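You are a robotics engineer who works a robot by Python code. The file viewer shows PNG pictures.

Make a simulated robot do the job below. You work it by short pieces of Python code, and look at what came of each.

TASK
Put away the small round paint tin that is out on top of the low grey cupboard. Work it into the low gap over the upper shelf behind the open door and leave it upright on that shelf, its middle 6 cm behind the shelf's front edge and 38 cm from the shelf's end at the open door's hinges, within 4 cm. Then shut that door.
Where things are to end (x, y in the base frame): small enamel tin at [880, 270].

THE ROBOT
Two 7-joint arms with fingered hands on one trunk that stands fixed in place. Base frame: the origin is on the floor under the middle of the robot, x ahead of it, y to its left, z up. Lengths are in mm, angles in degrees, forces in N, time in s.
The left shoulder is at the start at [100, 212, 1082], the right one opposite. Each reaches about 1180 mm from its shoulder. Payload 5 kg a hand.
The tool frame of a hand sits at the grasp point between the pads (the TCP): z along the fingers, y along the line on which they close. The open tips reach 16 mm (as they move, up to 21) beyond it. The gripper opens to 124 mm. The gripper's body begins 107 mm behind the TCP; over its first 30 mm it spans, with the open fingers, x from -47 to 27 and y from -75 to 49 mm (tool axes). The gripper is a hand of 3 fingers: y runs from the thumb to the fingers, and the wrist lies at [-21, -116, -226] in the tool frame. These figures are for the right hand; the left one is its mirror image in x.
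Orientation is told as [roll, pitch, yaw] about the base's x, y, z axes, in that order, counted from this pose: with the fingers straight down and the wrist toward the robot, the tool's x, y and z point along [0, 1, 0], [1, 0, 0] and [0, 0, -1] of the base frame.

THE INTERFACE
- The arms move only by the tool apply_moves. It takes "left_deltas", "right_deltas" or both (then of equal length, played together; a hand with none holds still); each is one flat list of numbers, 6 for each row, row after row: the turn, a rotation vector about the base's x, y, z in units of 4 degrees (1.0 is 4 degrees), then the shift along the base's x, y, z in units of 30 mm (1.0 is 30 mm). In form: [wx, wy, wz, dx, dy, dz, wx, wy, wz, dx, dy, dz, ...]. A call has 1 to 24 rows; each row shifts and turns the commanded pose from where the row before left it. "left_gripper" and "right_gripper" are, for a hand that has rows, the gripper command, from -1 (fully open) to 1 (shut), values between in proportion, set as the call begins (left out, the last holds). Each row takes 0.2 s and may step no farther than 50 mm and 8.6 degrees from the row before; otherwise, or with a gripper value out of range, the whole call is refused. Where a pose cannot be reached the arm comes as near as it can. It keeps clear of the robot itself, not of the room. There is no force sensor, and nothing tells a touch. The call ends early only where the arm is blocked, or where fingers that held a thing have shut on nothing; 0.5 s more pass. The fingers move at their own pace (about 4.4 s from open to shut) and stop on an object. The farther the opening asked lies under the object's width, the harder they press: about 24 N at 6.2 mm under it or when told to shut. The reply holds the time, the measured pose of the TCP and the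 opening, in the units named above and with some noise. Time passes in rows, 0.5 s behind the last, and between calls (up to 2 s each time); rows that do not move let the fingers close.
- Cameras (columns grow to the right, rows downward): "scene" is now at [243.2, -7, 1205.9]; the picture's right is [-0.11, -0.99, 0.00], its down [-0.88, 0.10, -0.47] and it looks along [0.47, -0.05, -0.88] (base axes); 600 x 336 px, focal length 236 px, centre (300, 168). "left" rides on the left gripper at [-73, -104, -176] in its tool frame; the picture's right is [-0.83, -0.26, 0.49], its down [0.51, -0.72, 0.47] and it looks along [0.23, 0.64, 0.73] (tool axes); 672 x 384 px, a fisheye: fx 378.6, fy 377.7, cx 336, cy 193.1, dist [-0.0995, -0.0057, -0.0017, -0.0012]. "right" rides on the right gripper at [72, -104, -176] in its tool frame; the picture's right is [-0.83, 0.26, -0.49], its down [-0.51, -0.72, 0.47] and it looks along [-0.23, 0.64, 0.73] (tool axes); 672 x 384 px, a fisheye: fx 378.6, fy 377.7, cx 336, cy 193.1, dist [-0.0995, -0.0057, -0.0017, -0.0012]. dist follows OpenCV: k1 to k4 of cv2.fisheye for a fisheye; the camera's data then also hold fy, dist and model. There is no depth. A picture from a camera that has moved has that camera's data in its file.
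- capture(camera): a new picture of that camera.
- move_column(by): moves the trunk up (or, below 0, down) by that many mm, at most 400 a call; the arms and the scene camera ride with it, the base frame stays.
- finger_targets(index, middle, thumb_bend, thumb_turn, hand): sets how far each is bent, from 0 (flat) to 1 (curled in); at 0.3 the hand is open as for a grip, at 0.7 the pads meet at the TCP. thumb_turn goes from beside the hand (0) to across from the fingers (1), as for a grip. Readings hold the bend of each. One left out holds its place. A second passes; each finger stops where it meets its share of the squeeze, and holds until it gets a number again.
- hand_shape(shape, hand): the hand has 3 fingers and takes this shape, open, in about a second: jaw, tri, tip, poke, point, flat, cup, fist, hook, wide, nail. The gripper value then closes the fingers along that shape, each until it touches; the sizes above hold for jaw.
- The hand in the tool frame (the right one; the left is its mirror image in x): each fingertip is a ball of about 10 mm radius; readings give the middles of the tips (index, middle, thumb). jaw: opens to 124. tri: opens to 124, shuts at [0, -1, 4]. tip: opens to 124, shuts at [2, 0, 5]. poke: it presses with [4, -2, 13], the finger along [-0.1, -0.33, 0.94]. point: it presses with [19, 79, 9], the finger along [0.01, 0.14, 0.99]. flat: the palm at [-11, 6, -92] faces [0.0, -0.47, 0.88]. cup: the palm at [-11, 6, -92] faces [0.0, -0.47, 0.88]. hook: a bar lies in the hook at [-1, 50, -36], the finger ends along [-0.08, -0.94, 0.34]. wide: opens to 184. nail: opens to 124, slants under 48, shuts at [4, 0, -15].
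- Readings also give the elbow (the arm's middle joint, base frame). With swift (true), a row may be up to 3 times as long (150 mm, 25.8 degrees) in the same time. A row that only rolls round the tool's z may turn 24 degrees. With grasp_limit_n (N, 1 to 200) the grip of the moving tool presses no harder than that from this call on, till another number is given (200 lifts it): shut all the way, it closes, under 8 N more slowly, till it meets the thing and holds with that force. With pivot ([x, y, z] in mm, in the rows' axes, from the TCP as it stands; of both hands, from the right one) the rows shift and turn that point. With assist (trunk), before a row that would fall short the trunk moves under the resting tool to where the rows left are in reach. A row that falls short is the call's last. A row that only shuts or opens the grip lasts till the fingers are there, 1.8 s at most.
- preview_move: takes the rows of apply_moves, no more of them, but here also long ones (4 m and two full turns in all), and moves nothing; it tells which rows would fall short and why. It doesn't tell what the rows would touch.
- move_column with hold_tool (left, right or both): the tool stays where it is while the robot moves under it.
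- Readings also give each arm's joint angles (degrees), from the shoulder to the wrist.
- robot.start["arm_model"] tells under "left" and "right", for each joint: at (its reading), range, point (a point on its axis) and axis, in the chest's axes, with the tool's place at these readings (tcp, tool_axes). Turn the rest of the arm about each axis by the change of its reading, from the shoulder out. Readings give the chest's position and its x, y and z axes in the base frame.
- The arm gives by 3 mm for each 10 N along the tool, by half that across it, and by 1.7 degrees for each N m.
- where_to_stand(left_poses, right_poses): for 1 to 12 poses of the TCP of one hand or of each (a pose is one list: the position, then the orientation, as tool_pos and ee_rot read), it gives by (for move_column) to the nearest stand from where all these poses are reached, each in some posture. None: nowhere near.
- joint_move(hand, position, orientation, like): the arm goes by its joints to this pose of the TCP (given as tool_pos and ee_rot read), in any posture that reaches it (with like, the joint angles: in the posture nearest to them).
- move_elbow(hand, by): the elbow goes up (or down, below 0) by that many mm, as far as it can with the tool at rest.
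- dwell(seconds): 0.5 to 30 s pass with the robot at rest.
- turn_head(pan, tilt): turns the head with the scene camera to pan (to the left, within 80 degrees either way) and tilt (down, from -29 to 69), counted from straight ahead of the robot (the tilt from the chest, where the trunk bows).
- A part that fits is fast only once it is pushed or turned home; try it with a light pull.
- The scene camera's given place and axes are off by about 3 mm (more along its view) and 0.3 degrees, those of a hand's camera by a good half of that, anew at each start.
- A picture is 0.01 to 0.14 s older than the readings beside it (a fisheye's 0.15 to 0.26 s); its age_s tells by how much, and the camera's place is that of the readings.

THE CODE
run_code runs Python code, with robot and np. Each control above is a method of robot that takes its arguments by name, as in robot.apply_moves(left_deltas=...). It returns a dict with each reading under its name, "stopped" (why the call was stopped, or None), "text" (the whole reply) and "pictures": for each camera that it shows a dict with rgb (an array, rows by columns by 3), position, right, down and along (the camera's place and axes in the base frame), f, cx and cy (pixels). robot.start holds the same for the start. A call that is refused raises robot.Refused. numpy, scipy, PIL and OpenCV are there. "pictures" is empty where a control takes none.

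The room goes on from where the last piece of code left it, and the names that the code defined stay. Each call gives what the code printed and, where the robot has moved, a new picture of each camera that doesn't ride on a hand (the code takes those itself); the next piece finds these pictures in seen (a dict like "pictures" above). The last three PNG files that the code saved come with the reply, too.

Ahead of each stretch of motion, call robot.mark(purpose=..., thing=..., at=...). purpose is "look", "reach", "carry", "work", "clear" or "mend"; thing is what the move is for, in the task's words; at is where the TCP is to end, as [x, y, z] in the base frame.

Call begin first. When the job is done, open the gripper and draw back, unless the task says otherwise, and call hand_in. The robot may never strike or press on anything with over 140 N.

Request:
begin()

```text
The code runs in /workdir/runs/start0.
t: 0.0
left_tool_pos: [608.1, 567.8, 959.5]
left_ee_rot: [0.0, 0.0, -0.1]
left_grip_width: 123.9
left_shape: jaw
left_bend: [0.3, 0.3, 0.3, 0.97]
left_fingertips: [[-9.7, 71.1, 3.4], [16.2, 70.7, 4.7], [0.3, -72.2, 1.8]]
left_joint angles: [41.3, 67.2, 27.7, 115.2, 69.9, -92.4, 13.3]
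left_elbow: [143.5, 661.3, 915.7]
right_tool_pos: [745.3, -87.1, 1051.0]
right_ee_rot: [0.0, -0.1, -0.1]
right_grip_width: 123.6
right_shape: jaw
right_bend: [0.3, 0.3, 0.3, 0.97]
right_fingertips: [[9.7, 71.4, 4.4], [-16.5, 71.5, 4.5], [-0.5, -72.3, 2.1]]
right_joint angles: [121.0, 36.8, -57.9, 112.1, -119.8, 104.5, -118.2]
right_elbow: [500.7, -474.3, 1064.8]
trunk travel left (down, up): [-271.0, 292.0]
chest position: [83.1, -0.0, 1095.3]
chest axes: [[0.8054, -0.0003, -0.5927], [0.0004, 1.0, 0.0], [0.5927, -0.0002, 0.8054]]
head pan, tilt: [-6.2, 61.7]
at 0 s; pictures: scene
```

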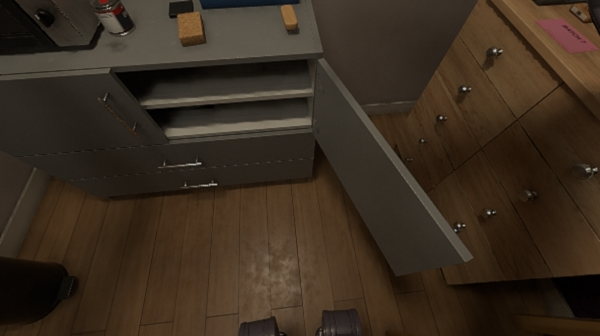

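```python
from PIL import Image
import json
s=robot.start
print({k:(v if k not in('pictures','text') else '') for k,v in s.items()})
def sv(p,name,scale=2):
    im=Image.fromarray(p['rgb']); im=im.resize((int(im.width*scale),int(im.height*scale)),Image.LANCZOS); im.save(name)
p=s['pictures']['scene']; print({k:v for k,v in p.items() if k!='rgb'})
sv(p,'scene.png',2.5)
P0=p
for c in['left','right']:
    r=robot.capture(camera=c); q=r['pictures'][c]; print({k:v for k,v in q.items() if k!='rgb'}); sv(q,c+'.png'); globals()[c+'0']=q
```

```text
{'stopped': None, 'text': '', 't': 0.0, 'left_tool_pos': [608.1, 567.8, 959.5], 'left_ee_rot': [0.0, 0.0, -0.1], 'left_grip_width': 123.9, 'left_shape': 'jaw', 'left_bend': [0.3, 0.3, 0.3, 0.97], 'left_fingertips': [[-9.7, 71.1, 3.4], [16.2, 70.7, 4.7], [0.3, -72.2, 1.8]], 'left_joint angles': [41.3, 67.2, 27.7, 115.2, 69.9, -92.4, 13.3], 'left_elbow': [143.5, 661.3, 915.7], 'right_tool_pos': [745.3, -87.1, 1051.0], 'right_ee_rot': [0.0, -0.1, -0.1], 'right_grip_width': 123.6, 'right_shape': 'jaw', 'right_bend': [0.3, 0.3, 0.3, 0.97], 'right_fingertips': [[9.7, 71.4, 4.4], [-16.5, 71.5, 4.5], [-0.5, -72.3, 2.1]], 'right_joint angles': [121.0, 36.8, -57.9, 112.1, -119.8, 104.5, -118.2], 'right_elbow': [500.7, -474.3, 1064.8], 'trunk travel left (down, up)': [-271.0, 292.0], 'chest position': [83.1, -0.0, 1095.3], 'chest axes': [[0.8054, -0.0003, -0.5927], [0.0004, 1.0, 0.0], [0.5927, -0.0002, 0.8054]], 'head pan, tilt': [-6.2, 61.7], 'pictures': '', 'arm_model': {'left': {'at': [41.28, 67.18, 27.65, 115.21, 69.93, -92.44, 13.28], 'range': [[-66.0, 170.0], [-23.0, 147.0], [-147.0, 147.0], [2.0, 144.0], [-164.0, 164.0], [-115.0, 115.0], [-172.0, 172.0]], 'point': [[20.0, 127.9, 0.0], [20.0, 211.7, 0.0], [56.7, 344.0, -41.8], [156.2, 659.1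, -106.9], [204.0, 659.4, 30.8], [275.4, 590.4, 314.2], [328.1, 590.4, 298.5]], 'axis': [[0.0, -1.0, 0.0], [0.7514, 0.0, 0.6598], [-0.2559, -0.9217, 0.2915], [0.8874, -0.3436, -0.3073], [-0.2378, 0.2298, -0.9437], [-0.0663, -0.9732, -0.2202], [-0.958, 0.0004, 0.2867]], 'slides': [False, False, False, False, False, False, False], 'tcp': [502.3, 568.9, 201.2], 'tool_axes': [[0.0005, 1.0, 0.0002], [0.8055, -0.0005, 0.5926], [0.5926, -0.0001, -0.8055]]}, 'right': {'at': [121.0, 36.81, -57.88, 112.06, -119.76, 104.47, -118.16], 'range': [[-66.0, 170.0], [-23.0, 147.0], [-147.0, 147.0], [2.0, 144.0], [-164.0, 164.0], [-115.0, 115.0], [-172.0, 172.0]], 'point': [[20.0, -128.0, 0.0], [20.0, -211.7, 0.0], [118.5, -297.7, 59.2], [354.1, -474.0, 223.0], [363.8, -364.2, 318.4], [331.2, -107.9, 471.5], [383.9, -107.9, 455.7]], 'axis': [[0.0, -1.0, 0.0], [0.5151, 0.0, -0.8571], [0.6862, -0.5992, 0.4124], [-0.7093, -0.4256, 0.5619], [-0.1084, 0.8535, 0.5097], [-0.2526, 0.4722, -0.8445], [0.9581, 0.0, -0.2865]], 'slides': [False, False, False, False, False, False, False], 'tcp': [558.2, -86.5, 358.5], 'tool_axes': [[0.0, 1.0, 0.0003], [0.8054, -0.0002, 0.5927], [0.5927, 0.0002, -0.8054]]}}}
{'position': array([ 243.2,   -7. , 1205.9]), 'right': array([-0.1081, -0.9941,  0.    ]), 'down': array([-0.8753,  0.0952, -0.474 ]), 'along': array([ 0.4712, -0.0513, -0.8805]), 'f': 236.3, 'cx': 300.0, 'cy': 168.0, 'age_s': 0.03}
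{'position': array([ 503.7,  495.8, 1134.3]), 'right': array([-0.2621, -0.8304, -0.4917]), 'down': array([-0.7203,  0.5075, -0.473 ]), 'along': array([ 0.6423,  0.2302, -0.7311]), 'f': 378.6, 'cx': 336.0, 'cy': 193.1, 'fy': 377.7, 'dist': array([-0.0995, -0.0057, -0.0017, -0.0012]), 'model': 'fisheye', 'age_s': 0.22}
{'position': array([ 643. ,  -13.9, 1228.5]), 'right': array([ 0.2612, -0.8295,  0.4938]), 'down': array([-0.7219, -0.5075, -0.4705]), 'along': array([ 0.6408, -0.2336, -0.7313]), 'f': 378.6, 'cx': 336.0, 'cy': 193.1, 'fy': 377.7, 'dist': array([-0.0995, -0.0057, -0.0017, -0.0012]), 'model': 'fisheye', 'age_s': 0.217}
at 0 s; pictures: scene.png, left.png, right.png
```

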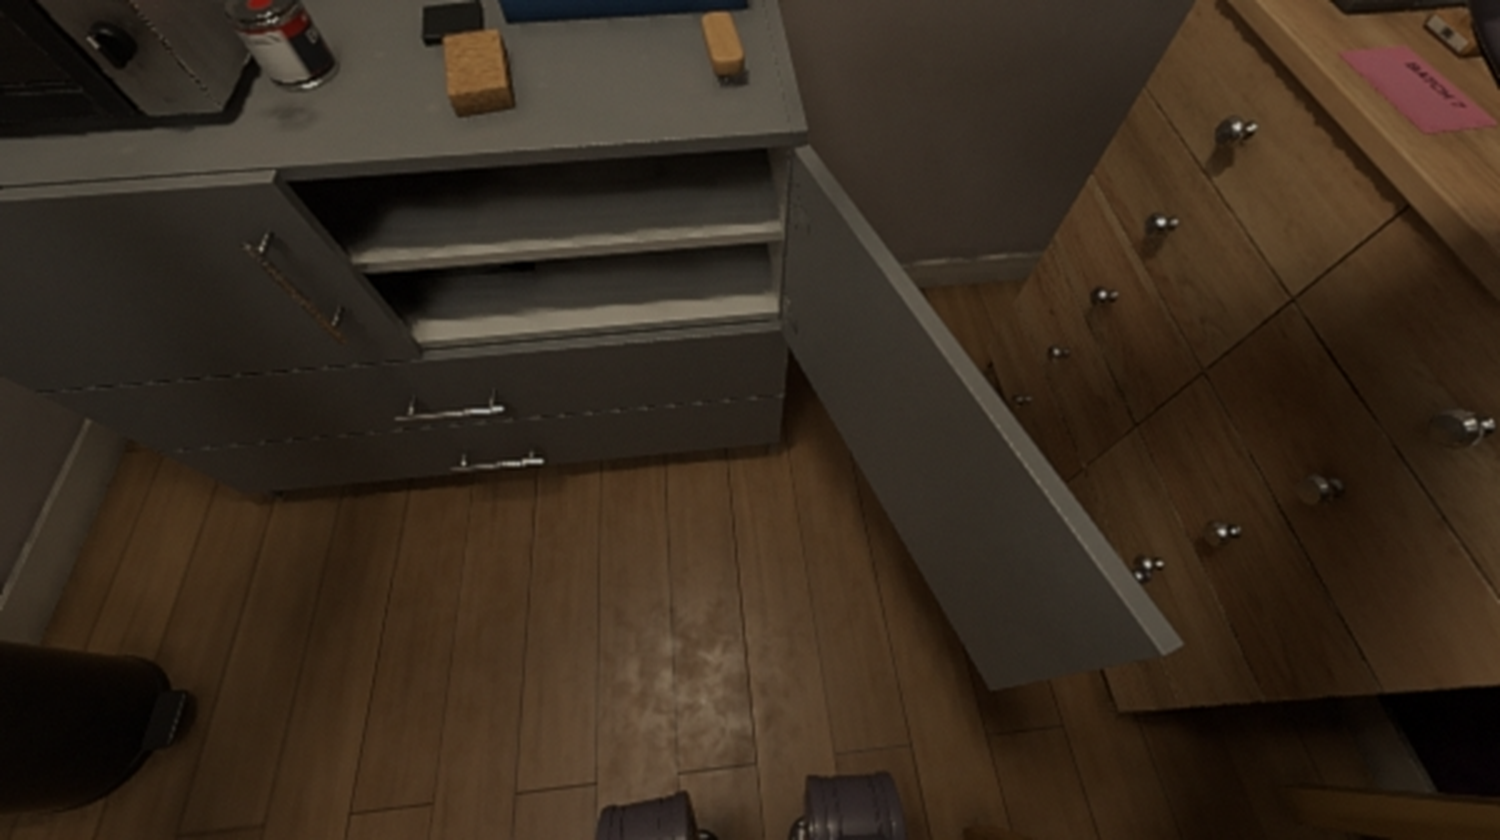

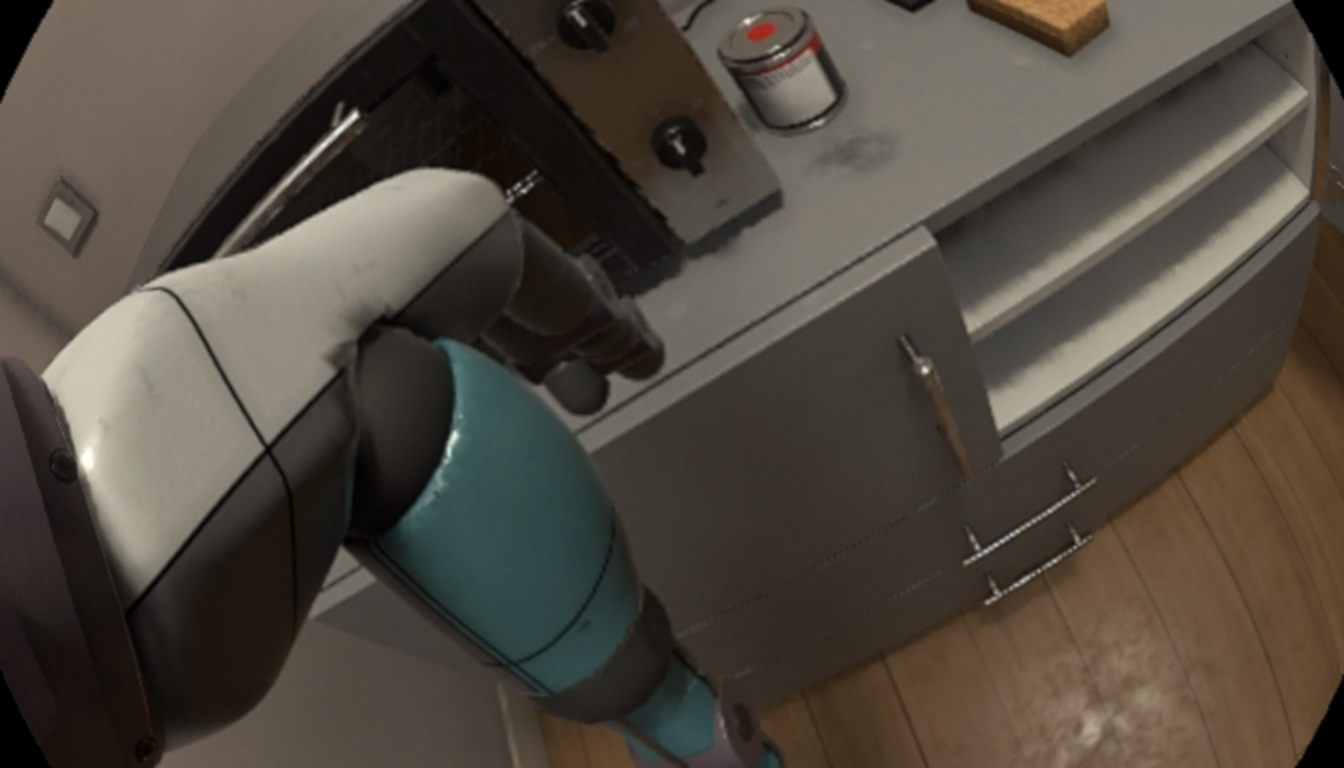

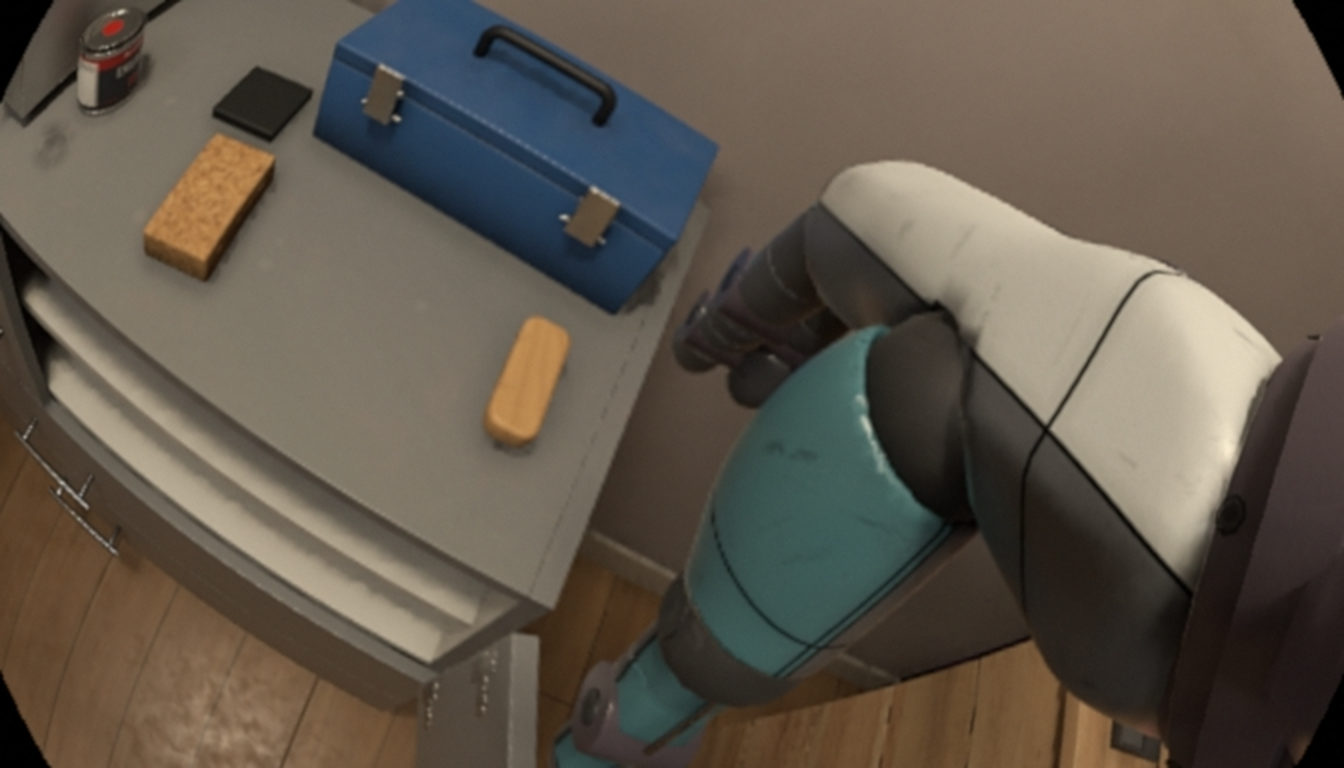

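```python
import cv2
from PIL import ImageDraw
def ray(p,u,v):
    if p.get('model')=='fisheye':
        K=np.array([[p['f'],0,p['cx']],[0,p['fy'],p['cy']],[0,0,1]])
        xd=(u-p['cx'])/p['f']; yd=(v-p['cy'])/p['fy']; td=np.hypot(xd,yd); k=p['dist']; th=td
        for i in range(50):
            f=th*(1+k[0]*th**2+k[1]*th**4+k[2]*th**6+k[3]*th**8)-td
            df=1+3*k[0]*th**2+5*k[1]*th**4+7*k[2]*th**6+9*k[3]*th**8
            th-=f/df
        c=np.array([np.sin(th)*xd/max(td,1e-9),np.sin(th)*yd/max(td,1e-9),np.cos(th)])
    else:
        c=np.array([(u-p['cx'])/p['f'],(v-p['cy'])/p['f'],1])
    d=c[0]*np.array(p['right'])+c[1]*np.array(p['down'])+c[2]*np.array(p['along'])
    return np.array(p['position'],float),d/np.linalg.norm(d)
def proj(p,X):
    d=np.array(X,float)-p['position']; c=np.array([d@p['right'],d@p['down'],d@p['along']])
    if p.get('model')=='fisheye':
        r=np.hypot(c[0],c[1]); th=np.arctan2(r,c[2]); k=p['dist']; td=th*(1+k[0]*th**2+k[1]*th**4+k[2]*th**6+k[3]*th**8)
        return np.array([p['cx']+p['f']*td*c[0]/r,p['cy']+p['fy']*td*c[1]/r])
    return np.array([p['cx']+p['f']*c[0]/c[2],p['cy']+p['f']*c[1]/c[2]])
def tri(*obs):
    A=np.zeros((3,3));b=np.zeros(3);rs=[]
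    for p,u,v in obs:
        o,d=ray(p,u,v);M=np.eye(3)-np.outer(d,d);A+=M;b+=M@o;rs.append((o,M))
    X=np.linalg.solve(A,b)
    return X.round(1),[round(float(np.linalg.norm(M@(X-o))),1) for o,M in rs]
def onp(p,u,v,ax,val):
    o,d=ray(p,u,v);return (o+d*(val-o[ax])/d[ax]).round(1)
def crop(p,box,name,scale=8,gamma=0.7,step=10,marks=(),lines=()):
    x0,y0,x1,y1=box
    a=(255*(p['rgb'][y0:y1,x0:x1]/255.)**gamma).astype(np.uint8)
    im=Image.fromarray(a).resize(((x1-x0)*scale,(y1-y0)*scale),Image.BICUBIC);d=ImageDraw.Draw(im)
    T=lambda u,v:((u-x0+.5)*scale,(v-y0+.5)*scale)
    for x in range(-(-x0//step)*step,x1,step):
        X=T(x,0)[0];d.line([X,0,X,8],fill='yellow');d.text((X+2,8),str(x),fill='yellow')
        for y in range(-(-y0//step)*step,y1,step):
            Y=T(0,y)[1];d.ellipse([X-1,Y-1,X+1,Y+1],fill='yellow')
    for y in range(-(-y0//step)*step,y1,step):
        Y=T(0,y)[1];d.line([0,Y,8,Y],fill='yellow');d.text((10,Y-4),str(y),fill='yellow')
    for m in marks:
        X,Y=T(*proj(p,m));d.ellipse([X-3,Y-3,X+3,Y+3],outline='red')
    for L in lines:
        d.line([T(*proj(p,m)) for m in L],fill='lime')
    im.save(name)
crop(P0,(70,0,220,160),'a.png',7)
crop(left0,(330,0,520,240),'b.png',6)
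crop(right0,(0,0,160,220),'c.png',6)
```

```text
at 0 s; pictures: a.png, b.png, c.png
```

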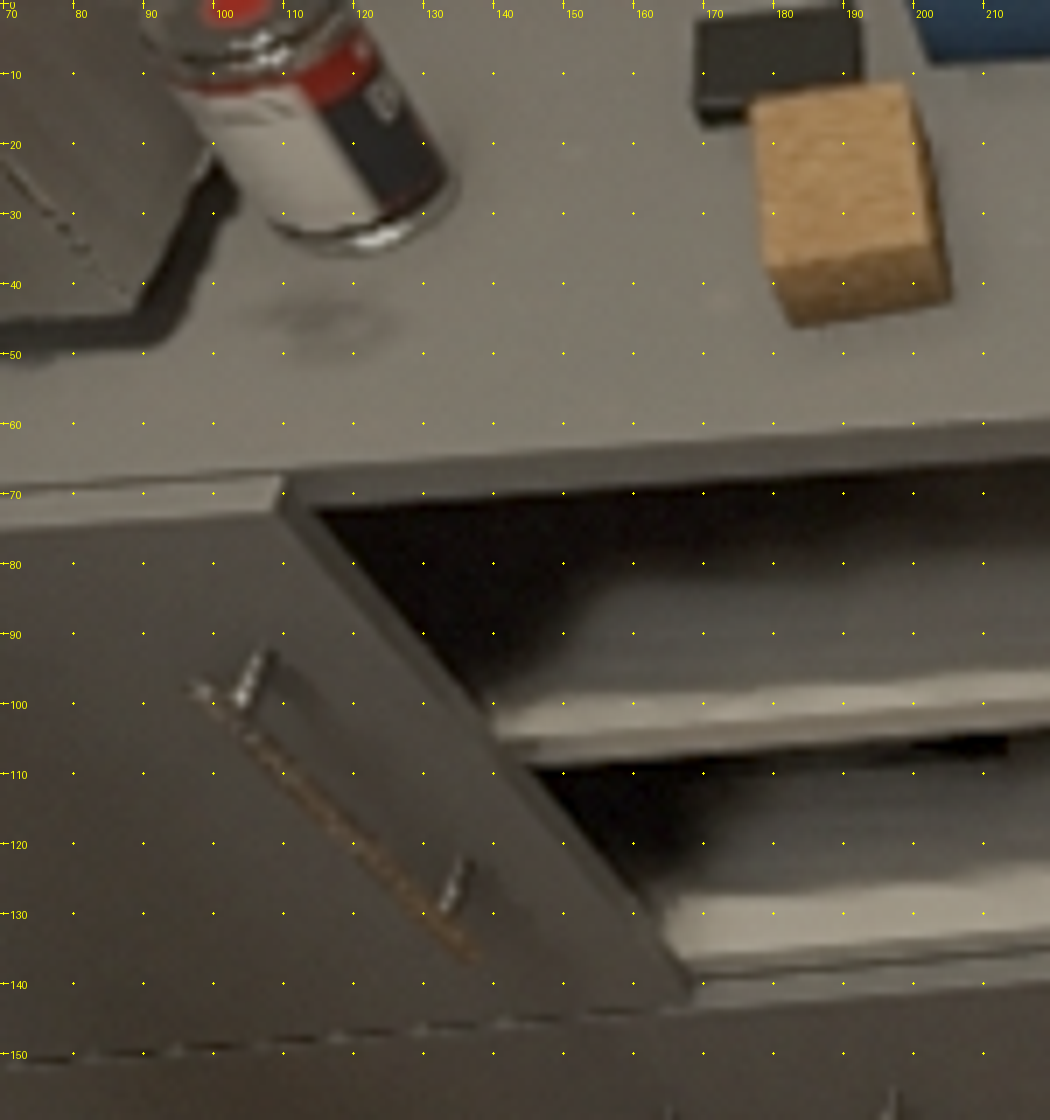

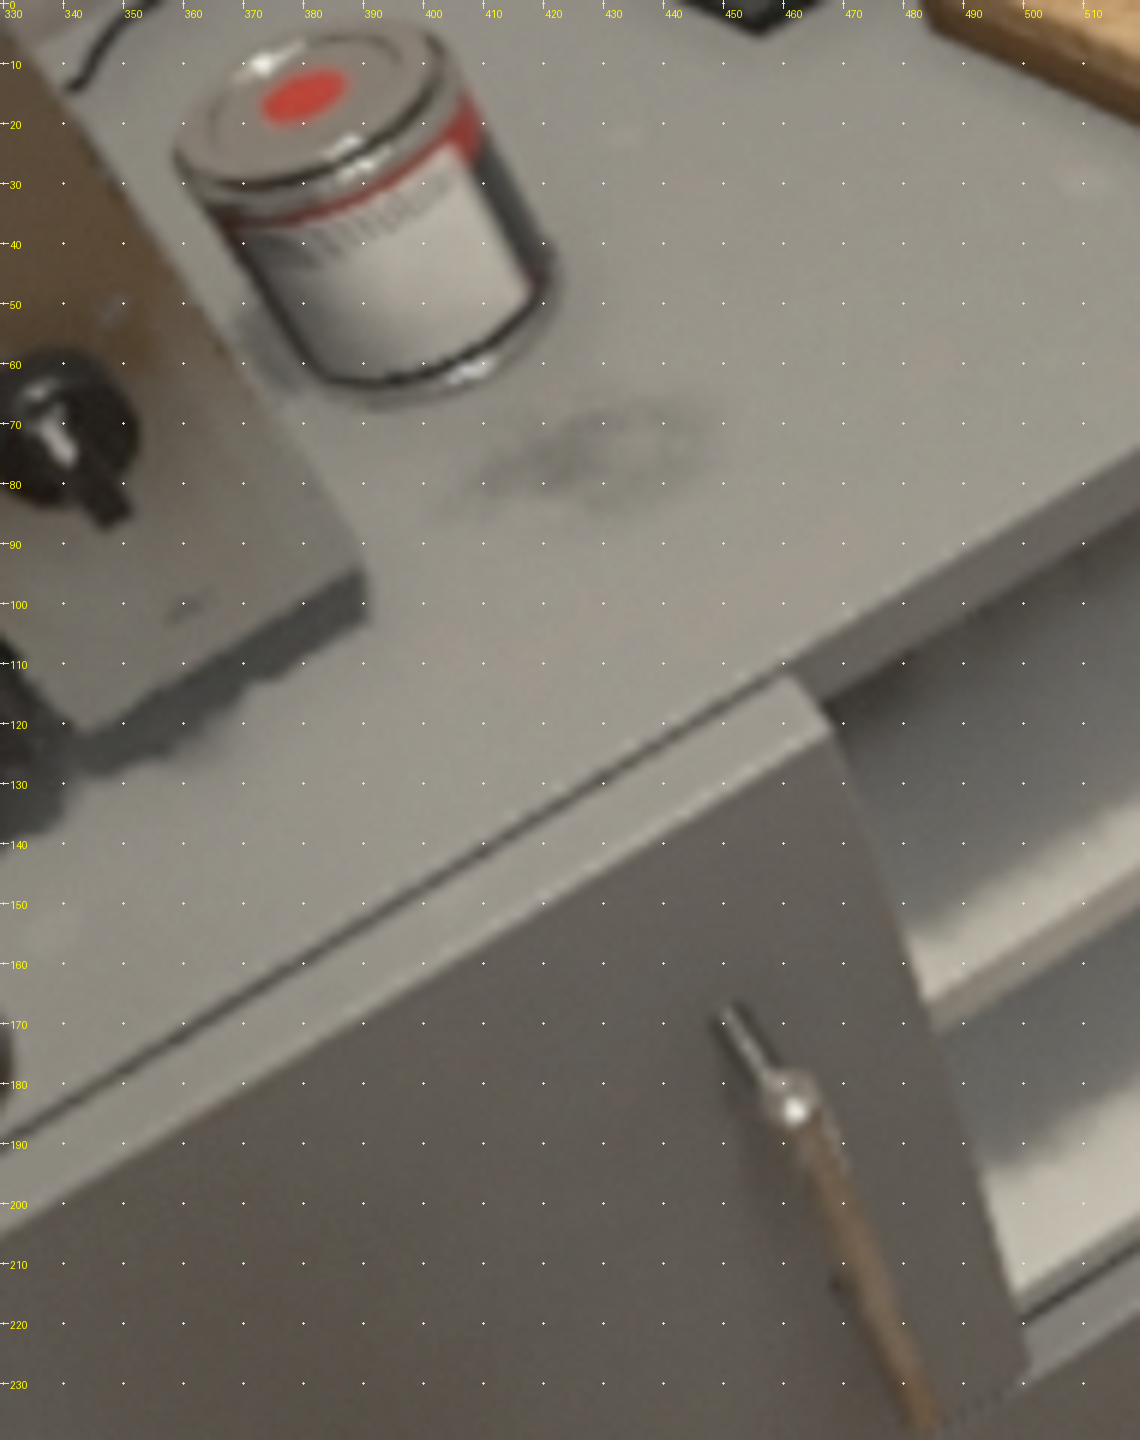

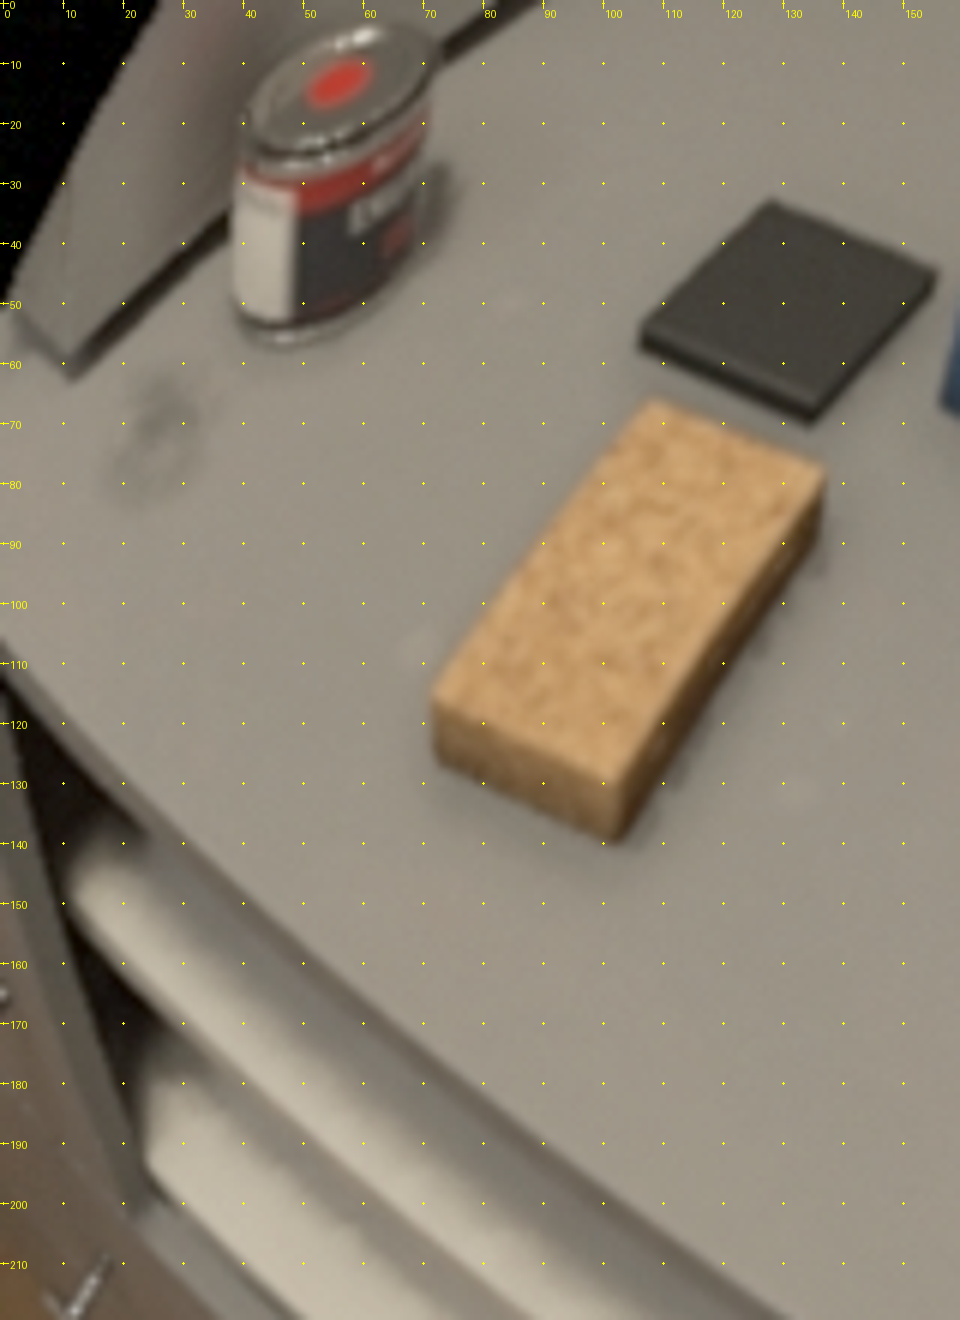

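```python
print('lid',tri((P0,103.3,0),(left0,380,15.5),(right0,56,13.2)), tri((left0,380,15.5),(right0,56,13.2)))
print('cork corner bottom',tri((P0,205.5,42.3),(right0,102.3,140)),tri((P0,183,46.3),(right0,72.5,126.5)))
print('cork corner top',tri((P0,198.5,11.5),(right0,137,77.5)),tri((P0,176.3,14.3),(right0,108,66)))
print('door top front corner',tri((P0,108.5,72.3),(left0,468,120.5)))
print('door top back corner',tri((P0,110,67.3),(left0,461.5,111.7)))
print('door bottom front corner',tri((P0,167.5,143.7),(left0,501,228)))
print('oven corner',tri((P0,88.5,44.3),(left0,389,94)))
crop(P0,(250,0,400,160),'a.png',7)
crop(left0,(520,0,672,220),'b.png',6)
crop(right0,(160,240,330,384),'c.png',7)
```

```text
lid (array([968.3, 427.6, 875.5]), [2.5, 1.6, 1.3]) (array([967.6, 427.6, 877.4]), [0.3, 0.3])
cork corner bottom (array([880.2, 187.2, 798.5]), [2.3, 2.3]) (array([868.8, 245.7, 798.6]), [1.6, 1.6])
cork corner top (array([987.3, 207.3, 823. ]), [2.6, 2.6]) (array([975.1, 265.8, 825. ]), [1.4, 1.4])
door top front corner (array([788.5, 419.3, 796.3]), [1.3, 1.3])
door top back corner (array([804.6, 418.8, 797.9]), [1.0, 1.0])
door bottom front corner (array([785.1, 422.8, 485.1]), [2.6, 2.6])
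oven corner (array([881.3, 482.3, 814.5]), [1.7, 1.7])
at 0 s; pictures: a.png, b.png, c.png
```

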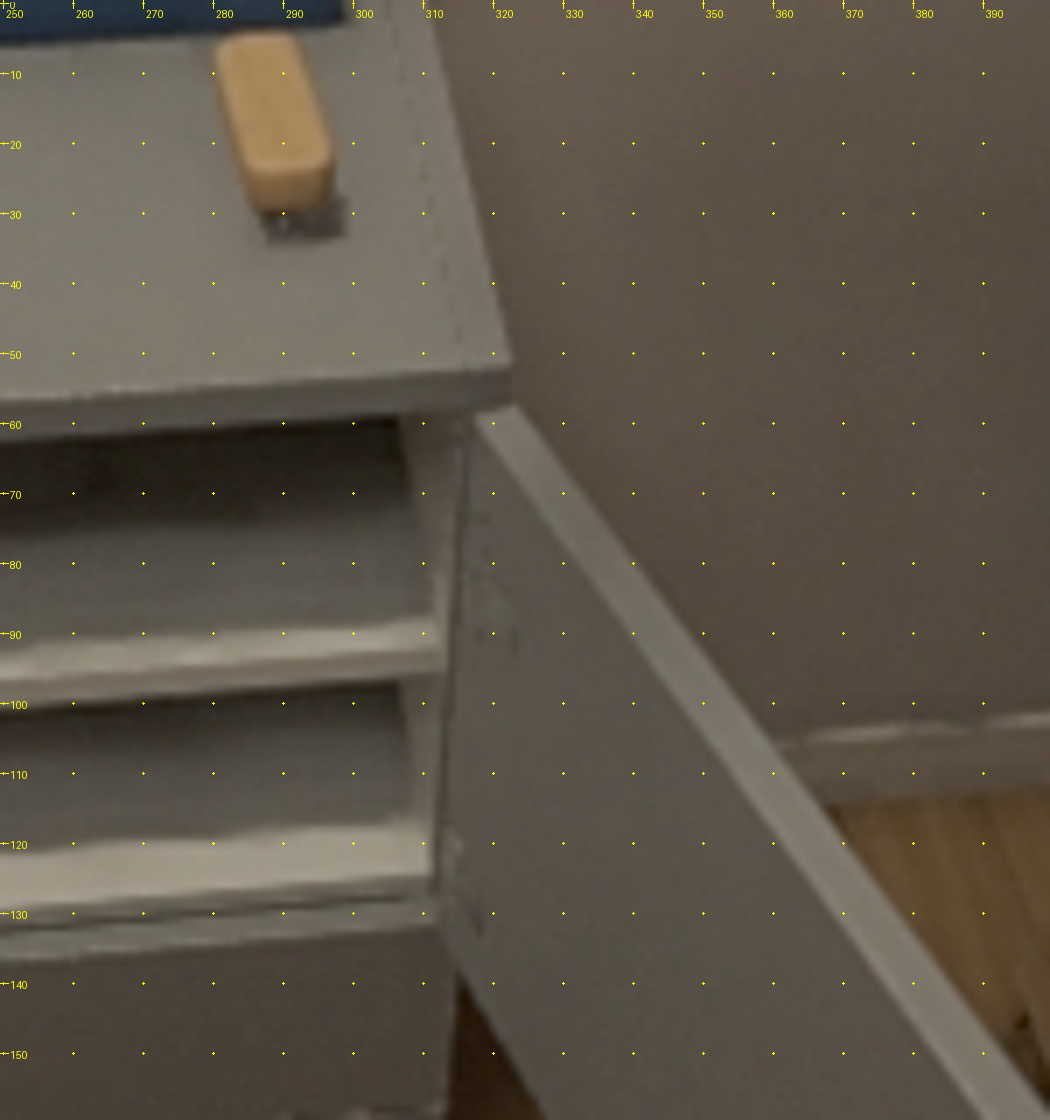

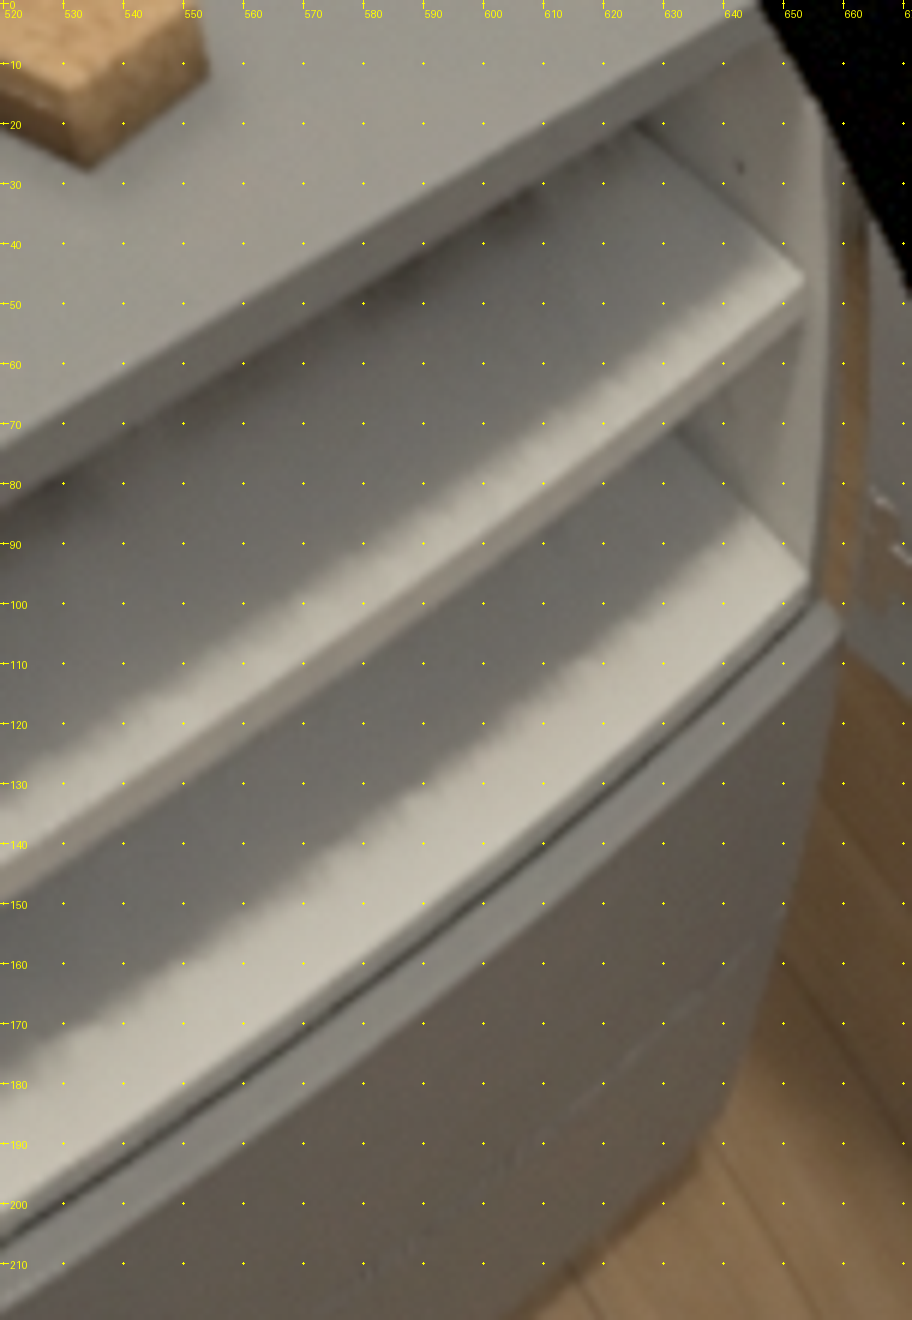

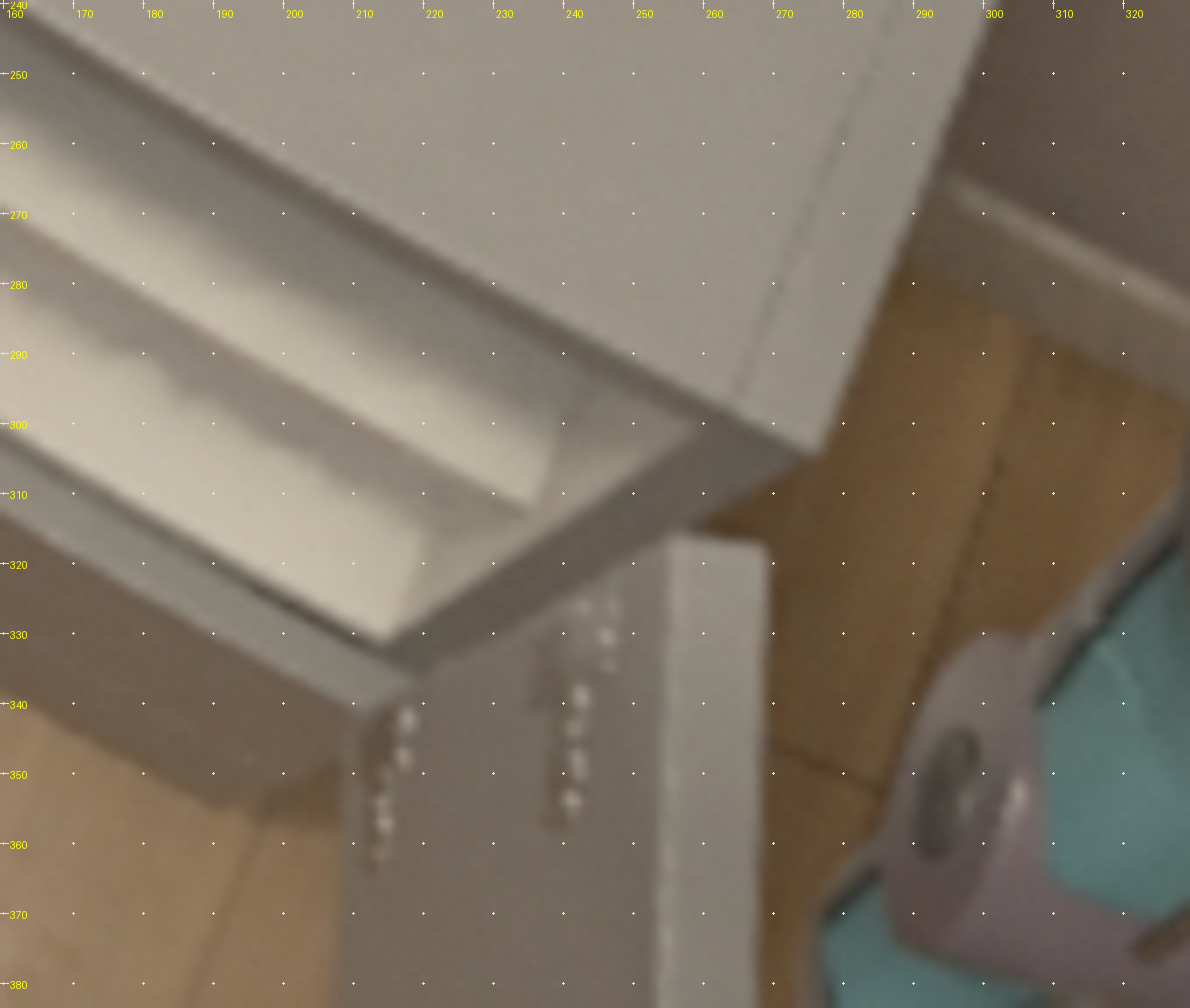

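```python
print('top corner',tri((P0,322.7,51.7),(right0,276.7,304.5)))
print('shelf corner',tri((P0,313,92.2),(right0,235.5,311.5),(left0,653.5,46.5)),tri((right0,235.5,311.5),(left0,653.5,46.5)))
print('lower corner',tri((P0,311,124),(right0,214.5,331.3),(left0,654.5,96)))
print('door top hinge in',tri((P0,317.3,59),(right0,255,315.8)),'out',tri((P0,323.3,57.3),(right0,269,317.3)))
print('cork',tri((left0,534,28),(right0,72.5,126.5)),tri((left0,554.5,12),(right0,102.3,140)))
for z in (798,800):
  print('top front edge',[onp(p,u,v,2,z) for p,u,v in [(P0,120,66),(P0,210,59.7),(P0,260,55.8),(left0,470,103),(left0,510,79.5),(left0,600,26),(right0,0,106),(right0,90,190.5),(right0,200,264.5)]])
for x in (806,808,810):
  print('under edge',[onp(p,u,v,0,x) for p,u,v in [(P0,120,72),(P0,210,65.3),(P0,260,61.7),(left0,470,115),(left0,510,90),(left0,600,34)]])
for x in (818,820):
  print('shelf edge',[onp(p,u,v,0,x) for p,u,v in [(P0,150,104.5),(P0,210,99.7),(P0,260,95.8),(left0,490,162.5),(left0,510,150),(left0,600,86)]])
crop(P0,(380,200,500,300),'a.png',9)
crop(P0,(0,0,140,100),'b.png',9)
crop(left0,(160,0,440,180),'c.png',5)
```

```text
top corner (array([ 813.2, -130.3,  792. ]), [0.5, 0.5])
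shelf corner (array([ 819.8, -111. ,  647.5]), [3.5, 4.7, 2.8]) (array([ 819. , -107.9,  653.1]), [2.8, 2.8])
lower corner (array([ 805.2, -109.9,  501.5]), [2.0, 3.6, 2.4])
door top hinge in (array([ 785.8, -110.7,  791.5]), [1.4, 1.4]) out (array([ 793.2, -128.3,  789.7]), [1.2, 1.2])
cork (array([864.2, 242.4, 806.1]), [1.0, 1.0]) (array([873.8, 184.5, 807.5]), [1.8, 1.8])
top front edge [array([805.3, 394.2, 798. ]), array([805. , 167.5, 798. ]), array([806.5,  37.7, 798. ]), array([810.8, 402.3, 798. ]), array([809.8, 337.3, 798. ]), array([809.4, 134.5, 798. ]), array([809.5, 418.8, 798. ]), array([808.8, 155.8, 798. ]), array([808.7, -20.4, 798. ])]
top front edge [array([802.5, 392.3, 800. ]), array([802.3, 166.6, 800. ]), array([803.7,  37.4, 800. ]), array([808.9, 402.9, 800. ]), array([808. , 338.3, 800. ]), array([807.6, 136.6, 800. ]), array([808.7, 416.8, 800. ]), array([808.1, 155. , 800. ]), array([808. , -20.4, 800. ])]
under edge [array([806. , 406.1, 780. ]), array([806. , 173.3, 780.7]), array([806. ,  40.2, 780.7]), array([806. , 409.3, 784.5]), array([806. , 343.2, 785.4]), array([806. , 140.8, 786.7])]
under edge [array([808. , 407.5, 778.5]), array([808. , 173.9, 779.2]), array([808. ,  40.4, 779.2]), array([808. , 408.8, 782.2]), array([808. , 342.2, 783. ]), array([808. , 138.4, 784.4])]
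under edge [array([810., 409., 777.]), array([810. , 174.5, 777.7]), array([810. ,  40.6, 777.7]), array([810. , 408.2, 779.9]), array([810. , 341.2, 780.7]), array([810. , 136.1, 782.1])]
shelf edge [array([818. , 404. , 647.4]), array([818. , 218.2, 647.5]), array([818. ,  59.7, 647.3]), array([818. , 399.7, 651.5]), array([818. , 360. , 650.8]), array([818. , 133.9, 656.8])]
shelf edge [array([820. , 405.4, 645.4]), array([820. , 218.9, 645.6]), array([820. ,  60. , 645.3]), array([820. , 399.1, 648.5]), array([820. , 359.2, 647.7]), array([820. , 131.6, 653.8])]
at 0 s; pictures: a.png, b.png, c.png
```

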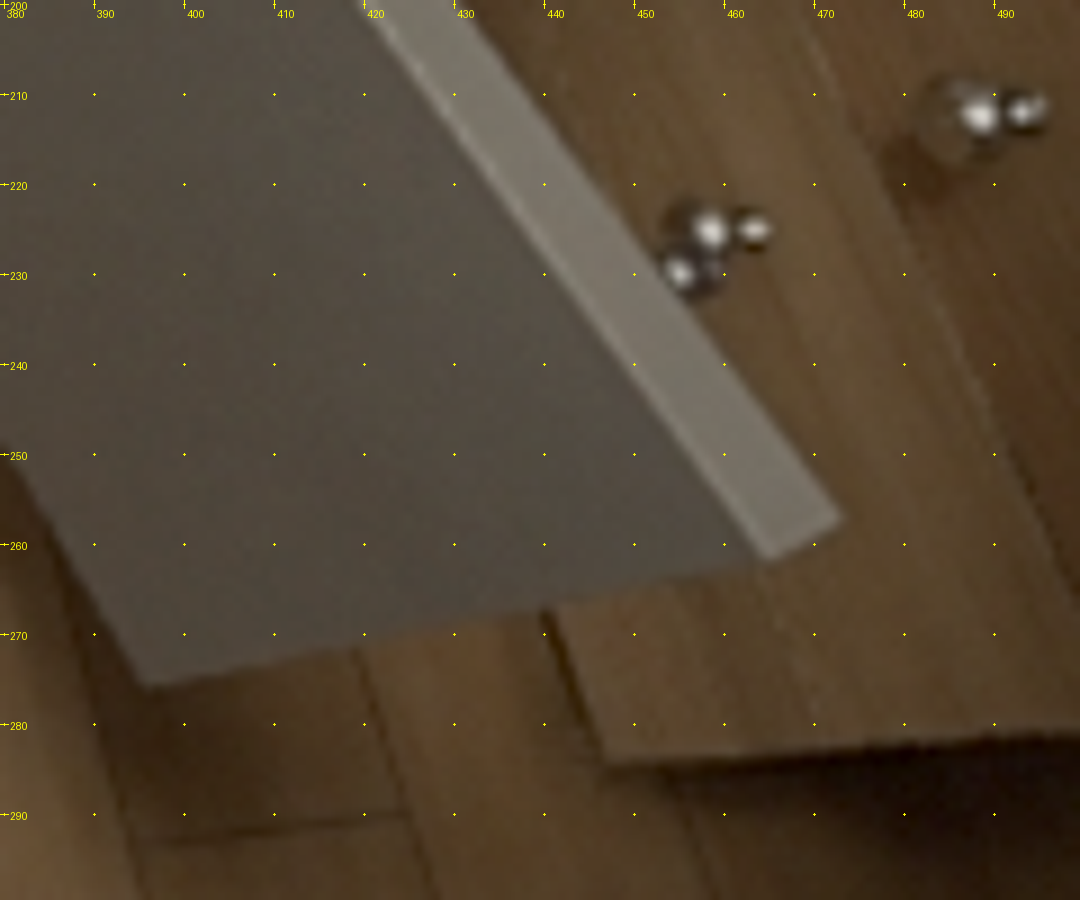

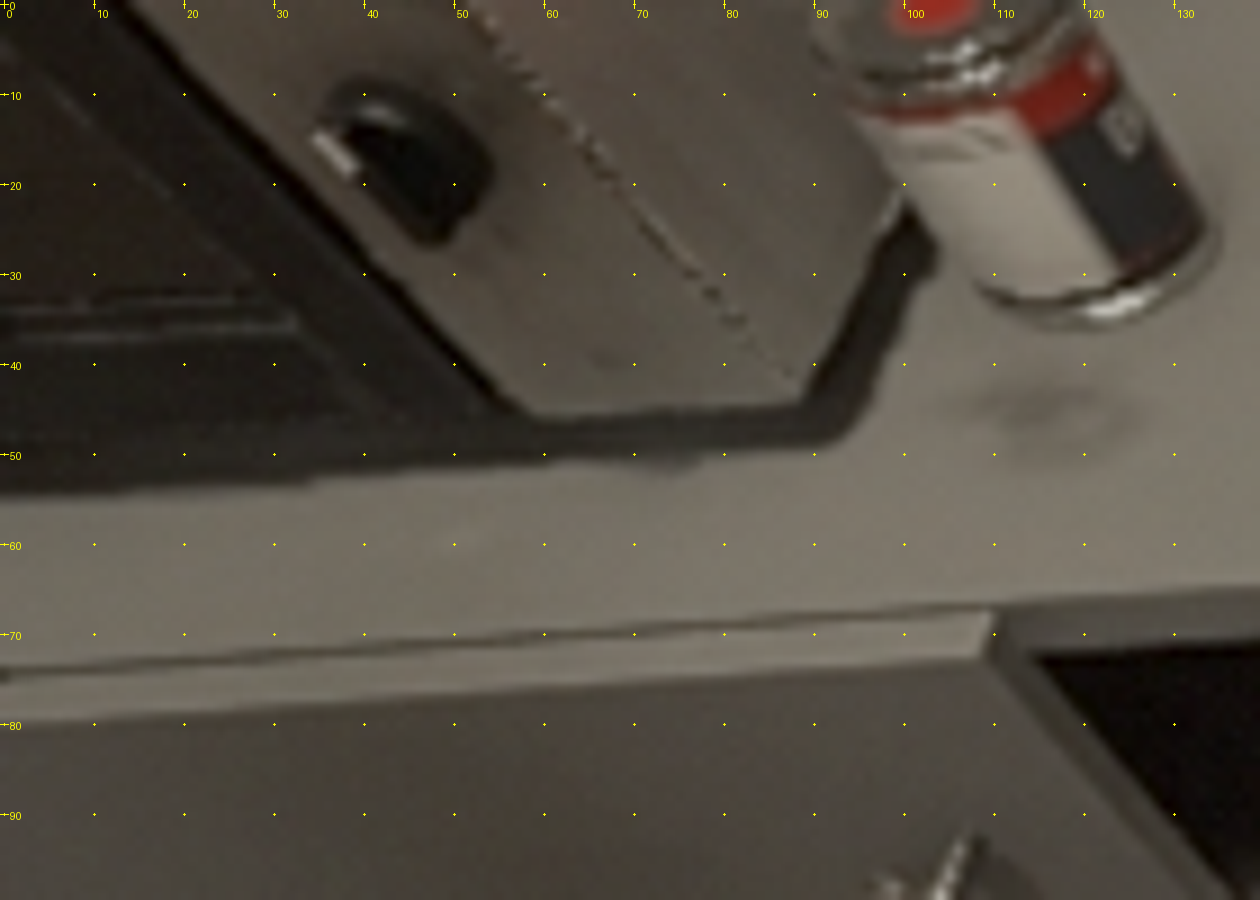

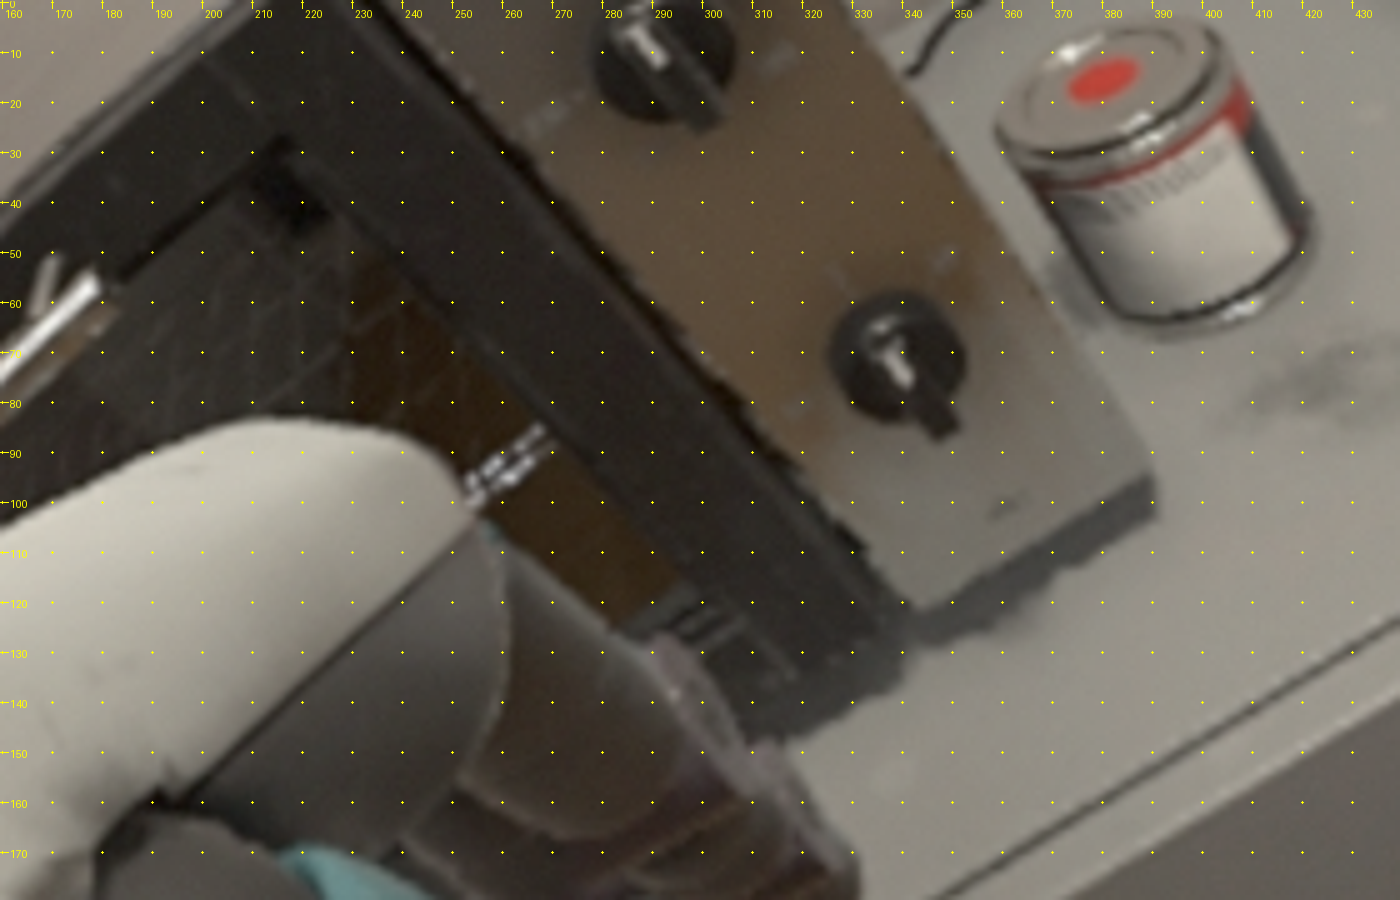

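```python
print('door free top',onp(P0,464.7,262,2,796),onp(P0,473.3,257.3,2,796),'bottom',onp(P0,395.5,276,2,485))
print('hinge top',onp(P0,317.3,59,2,796),onp(P0,323.3,57.3,2,796))
robot.mark(purpose='look',thing='small round paint tin',at=[745,-87,1051])
r=robot.turn_head(pan=6,tilt=47); print(r['text'])
P1=robot.capture(camera='scene')['pictures']['scene']; print({k:v for k,v in P1.items() if k!='rgb'})
sv(P1,'scene.png',2.5)
u,v=proj(P1,[968,428,840]).astype(int)
crop(P1,(u-70,max(0,v-65),u+60,v+60),'a.png',9)
```

```text
door free top [ 261.5 -277.8  796. ] [ 266.8 -295.   796. ] bottom [ 261.2 -276.1  485. ]
hinge top [ 780.2 -111.   796. ] [ 785.2 -127.7  796. ]
t: 1.2
left_tool_pos: [607.9, 568.0, 959.4]
left_ee_rot: [0.0, 0.0, -0.1]
left_grip_width: 123.9
left_shape: jaw
left_bend: [0.3, 0.3, 0.3, 0.97]
left_fingertips: [[-9.7, 71.1, 3.4], [16.2, 70.7, 4.7], [0.3, -72.2, 1.8]]
left_joint angles: [41.3, 67.2, 27.7, 115.2, 69.9, -92.4, 13.3]
left_elbow: [143.5, 661.3, 915.7]
right_tool_pos: [745.2, -87.2, 1051.0]
right_ee_rot: [0.0, -0.1, -0.1]
right_grip_width: 123.6
right_shape: jaw
right_bend: [0.3, 0.3, 0.3, 0.97]
right_fingertips: [[9.7, 71.4, 4.4], [-16.5, 71.5, 4.5], [-0.5, -72.3, 2.1]]
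right_joint angles: [121.0, 36.8, -57.9, 112.1, -119.8, 104.5, -118.2]
right_elbow: [500.7, -474.3, 1064.8]
trunk travel left (down, up): [-271.0, 292.0]
chest position: [83.1, -0.0, 1095.3]
chest axes: [[0.8054, 0.0, -0.5927], [0.0, 1.0, 0.0], [0.5927, 0.0, 0.8054]]
head pan, tilt: [5.9, 47.0]
{'position': array([ 258.1,    8.3, 1224.4]), 'right': array([ 0.1034, -0.9946,  0.    ]), 'down': array([-0.728 , -0.0757, -0.6814]), 'along': array([ 0.6777,  0.0704, -0.7319]), 'f': 236.3, 'cx': 300.0, 'cy': 168.0, 'age_s': 0.038}
at 1 s; pictures: scene, scene.png, a.png
```

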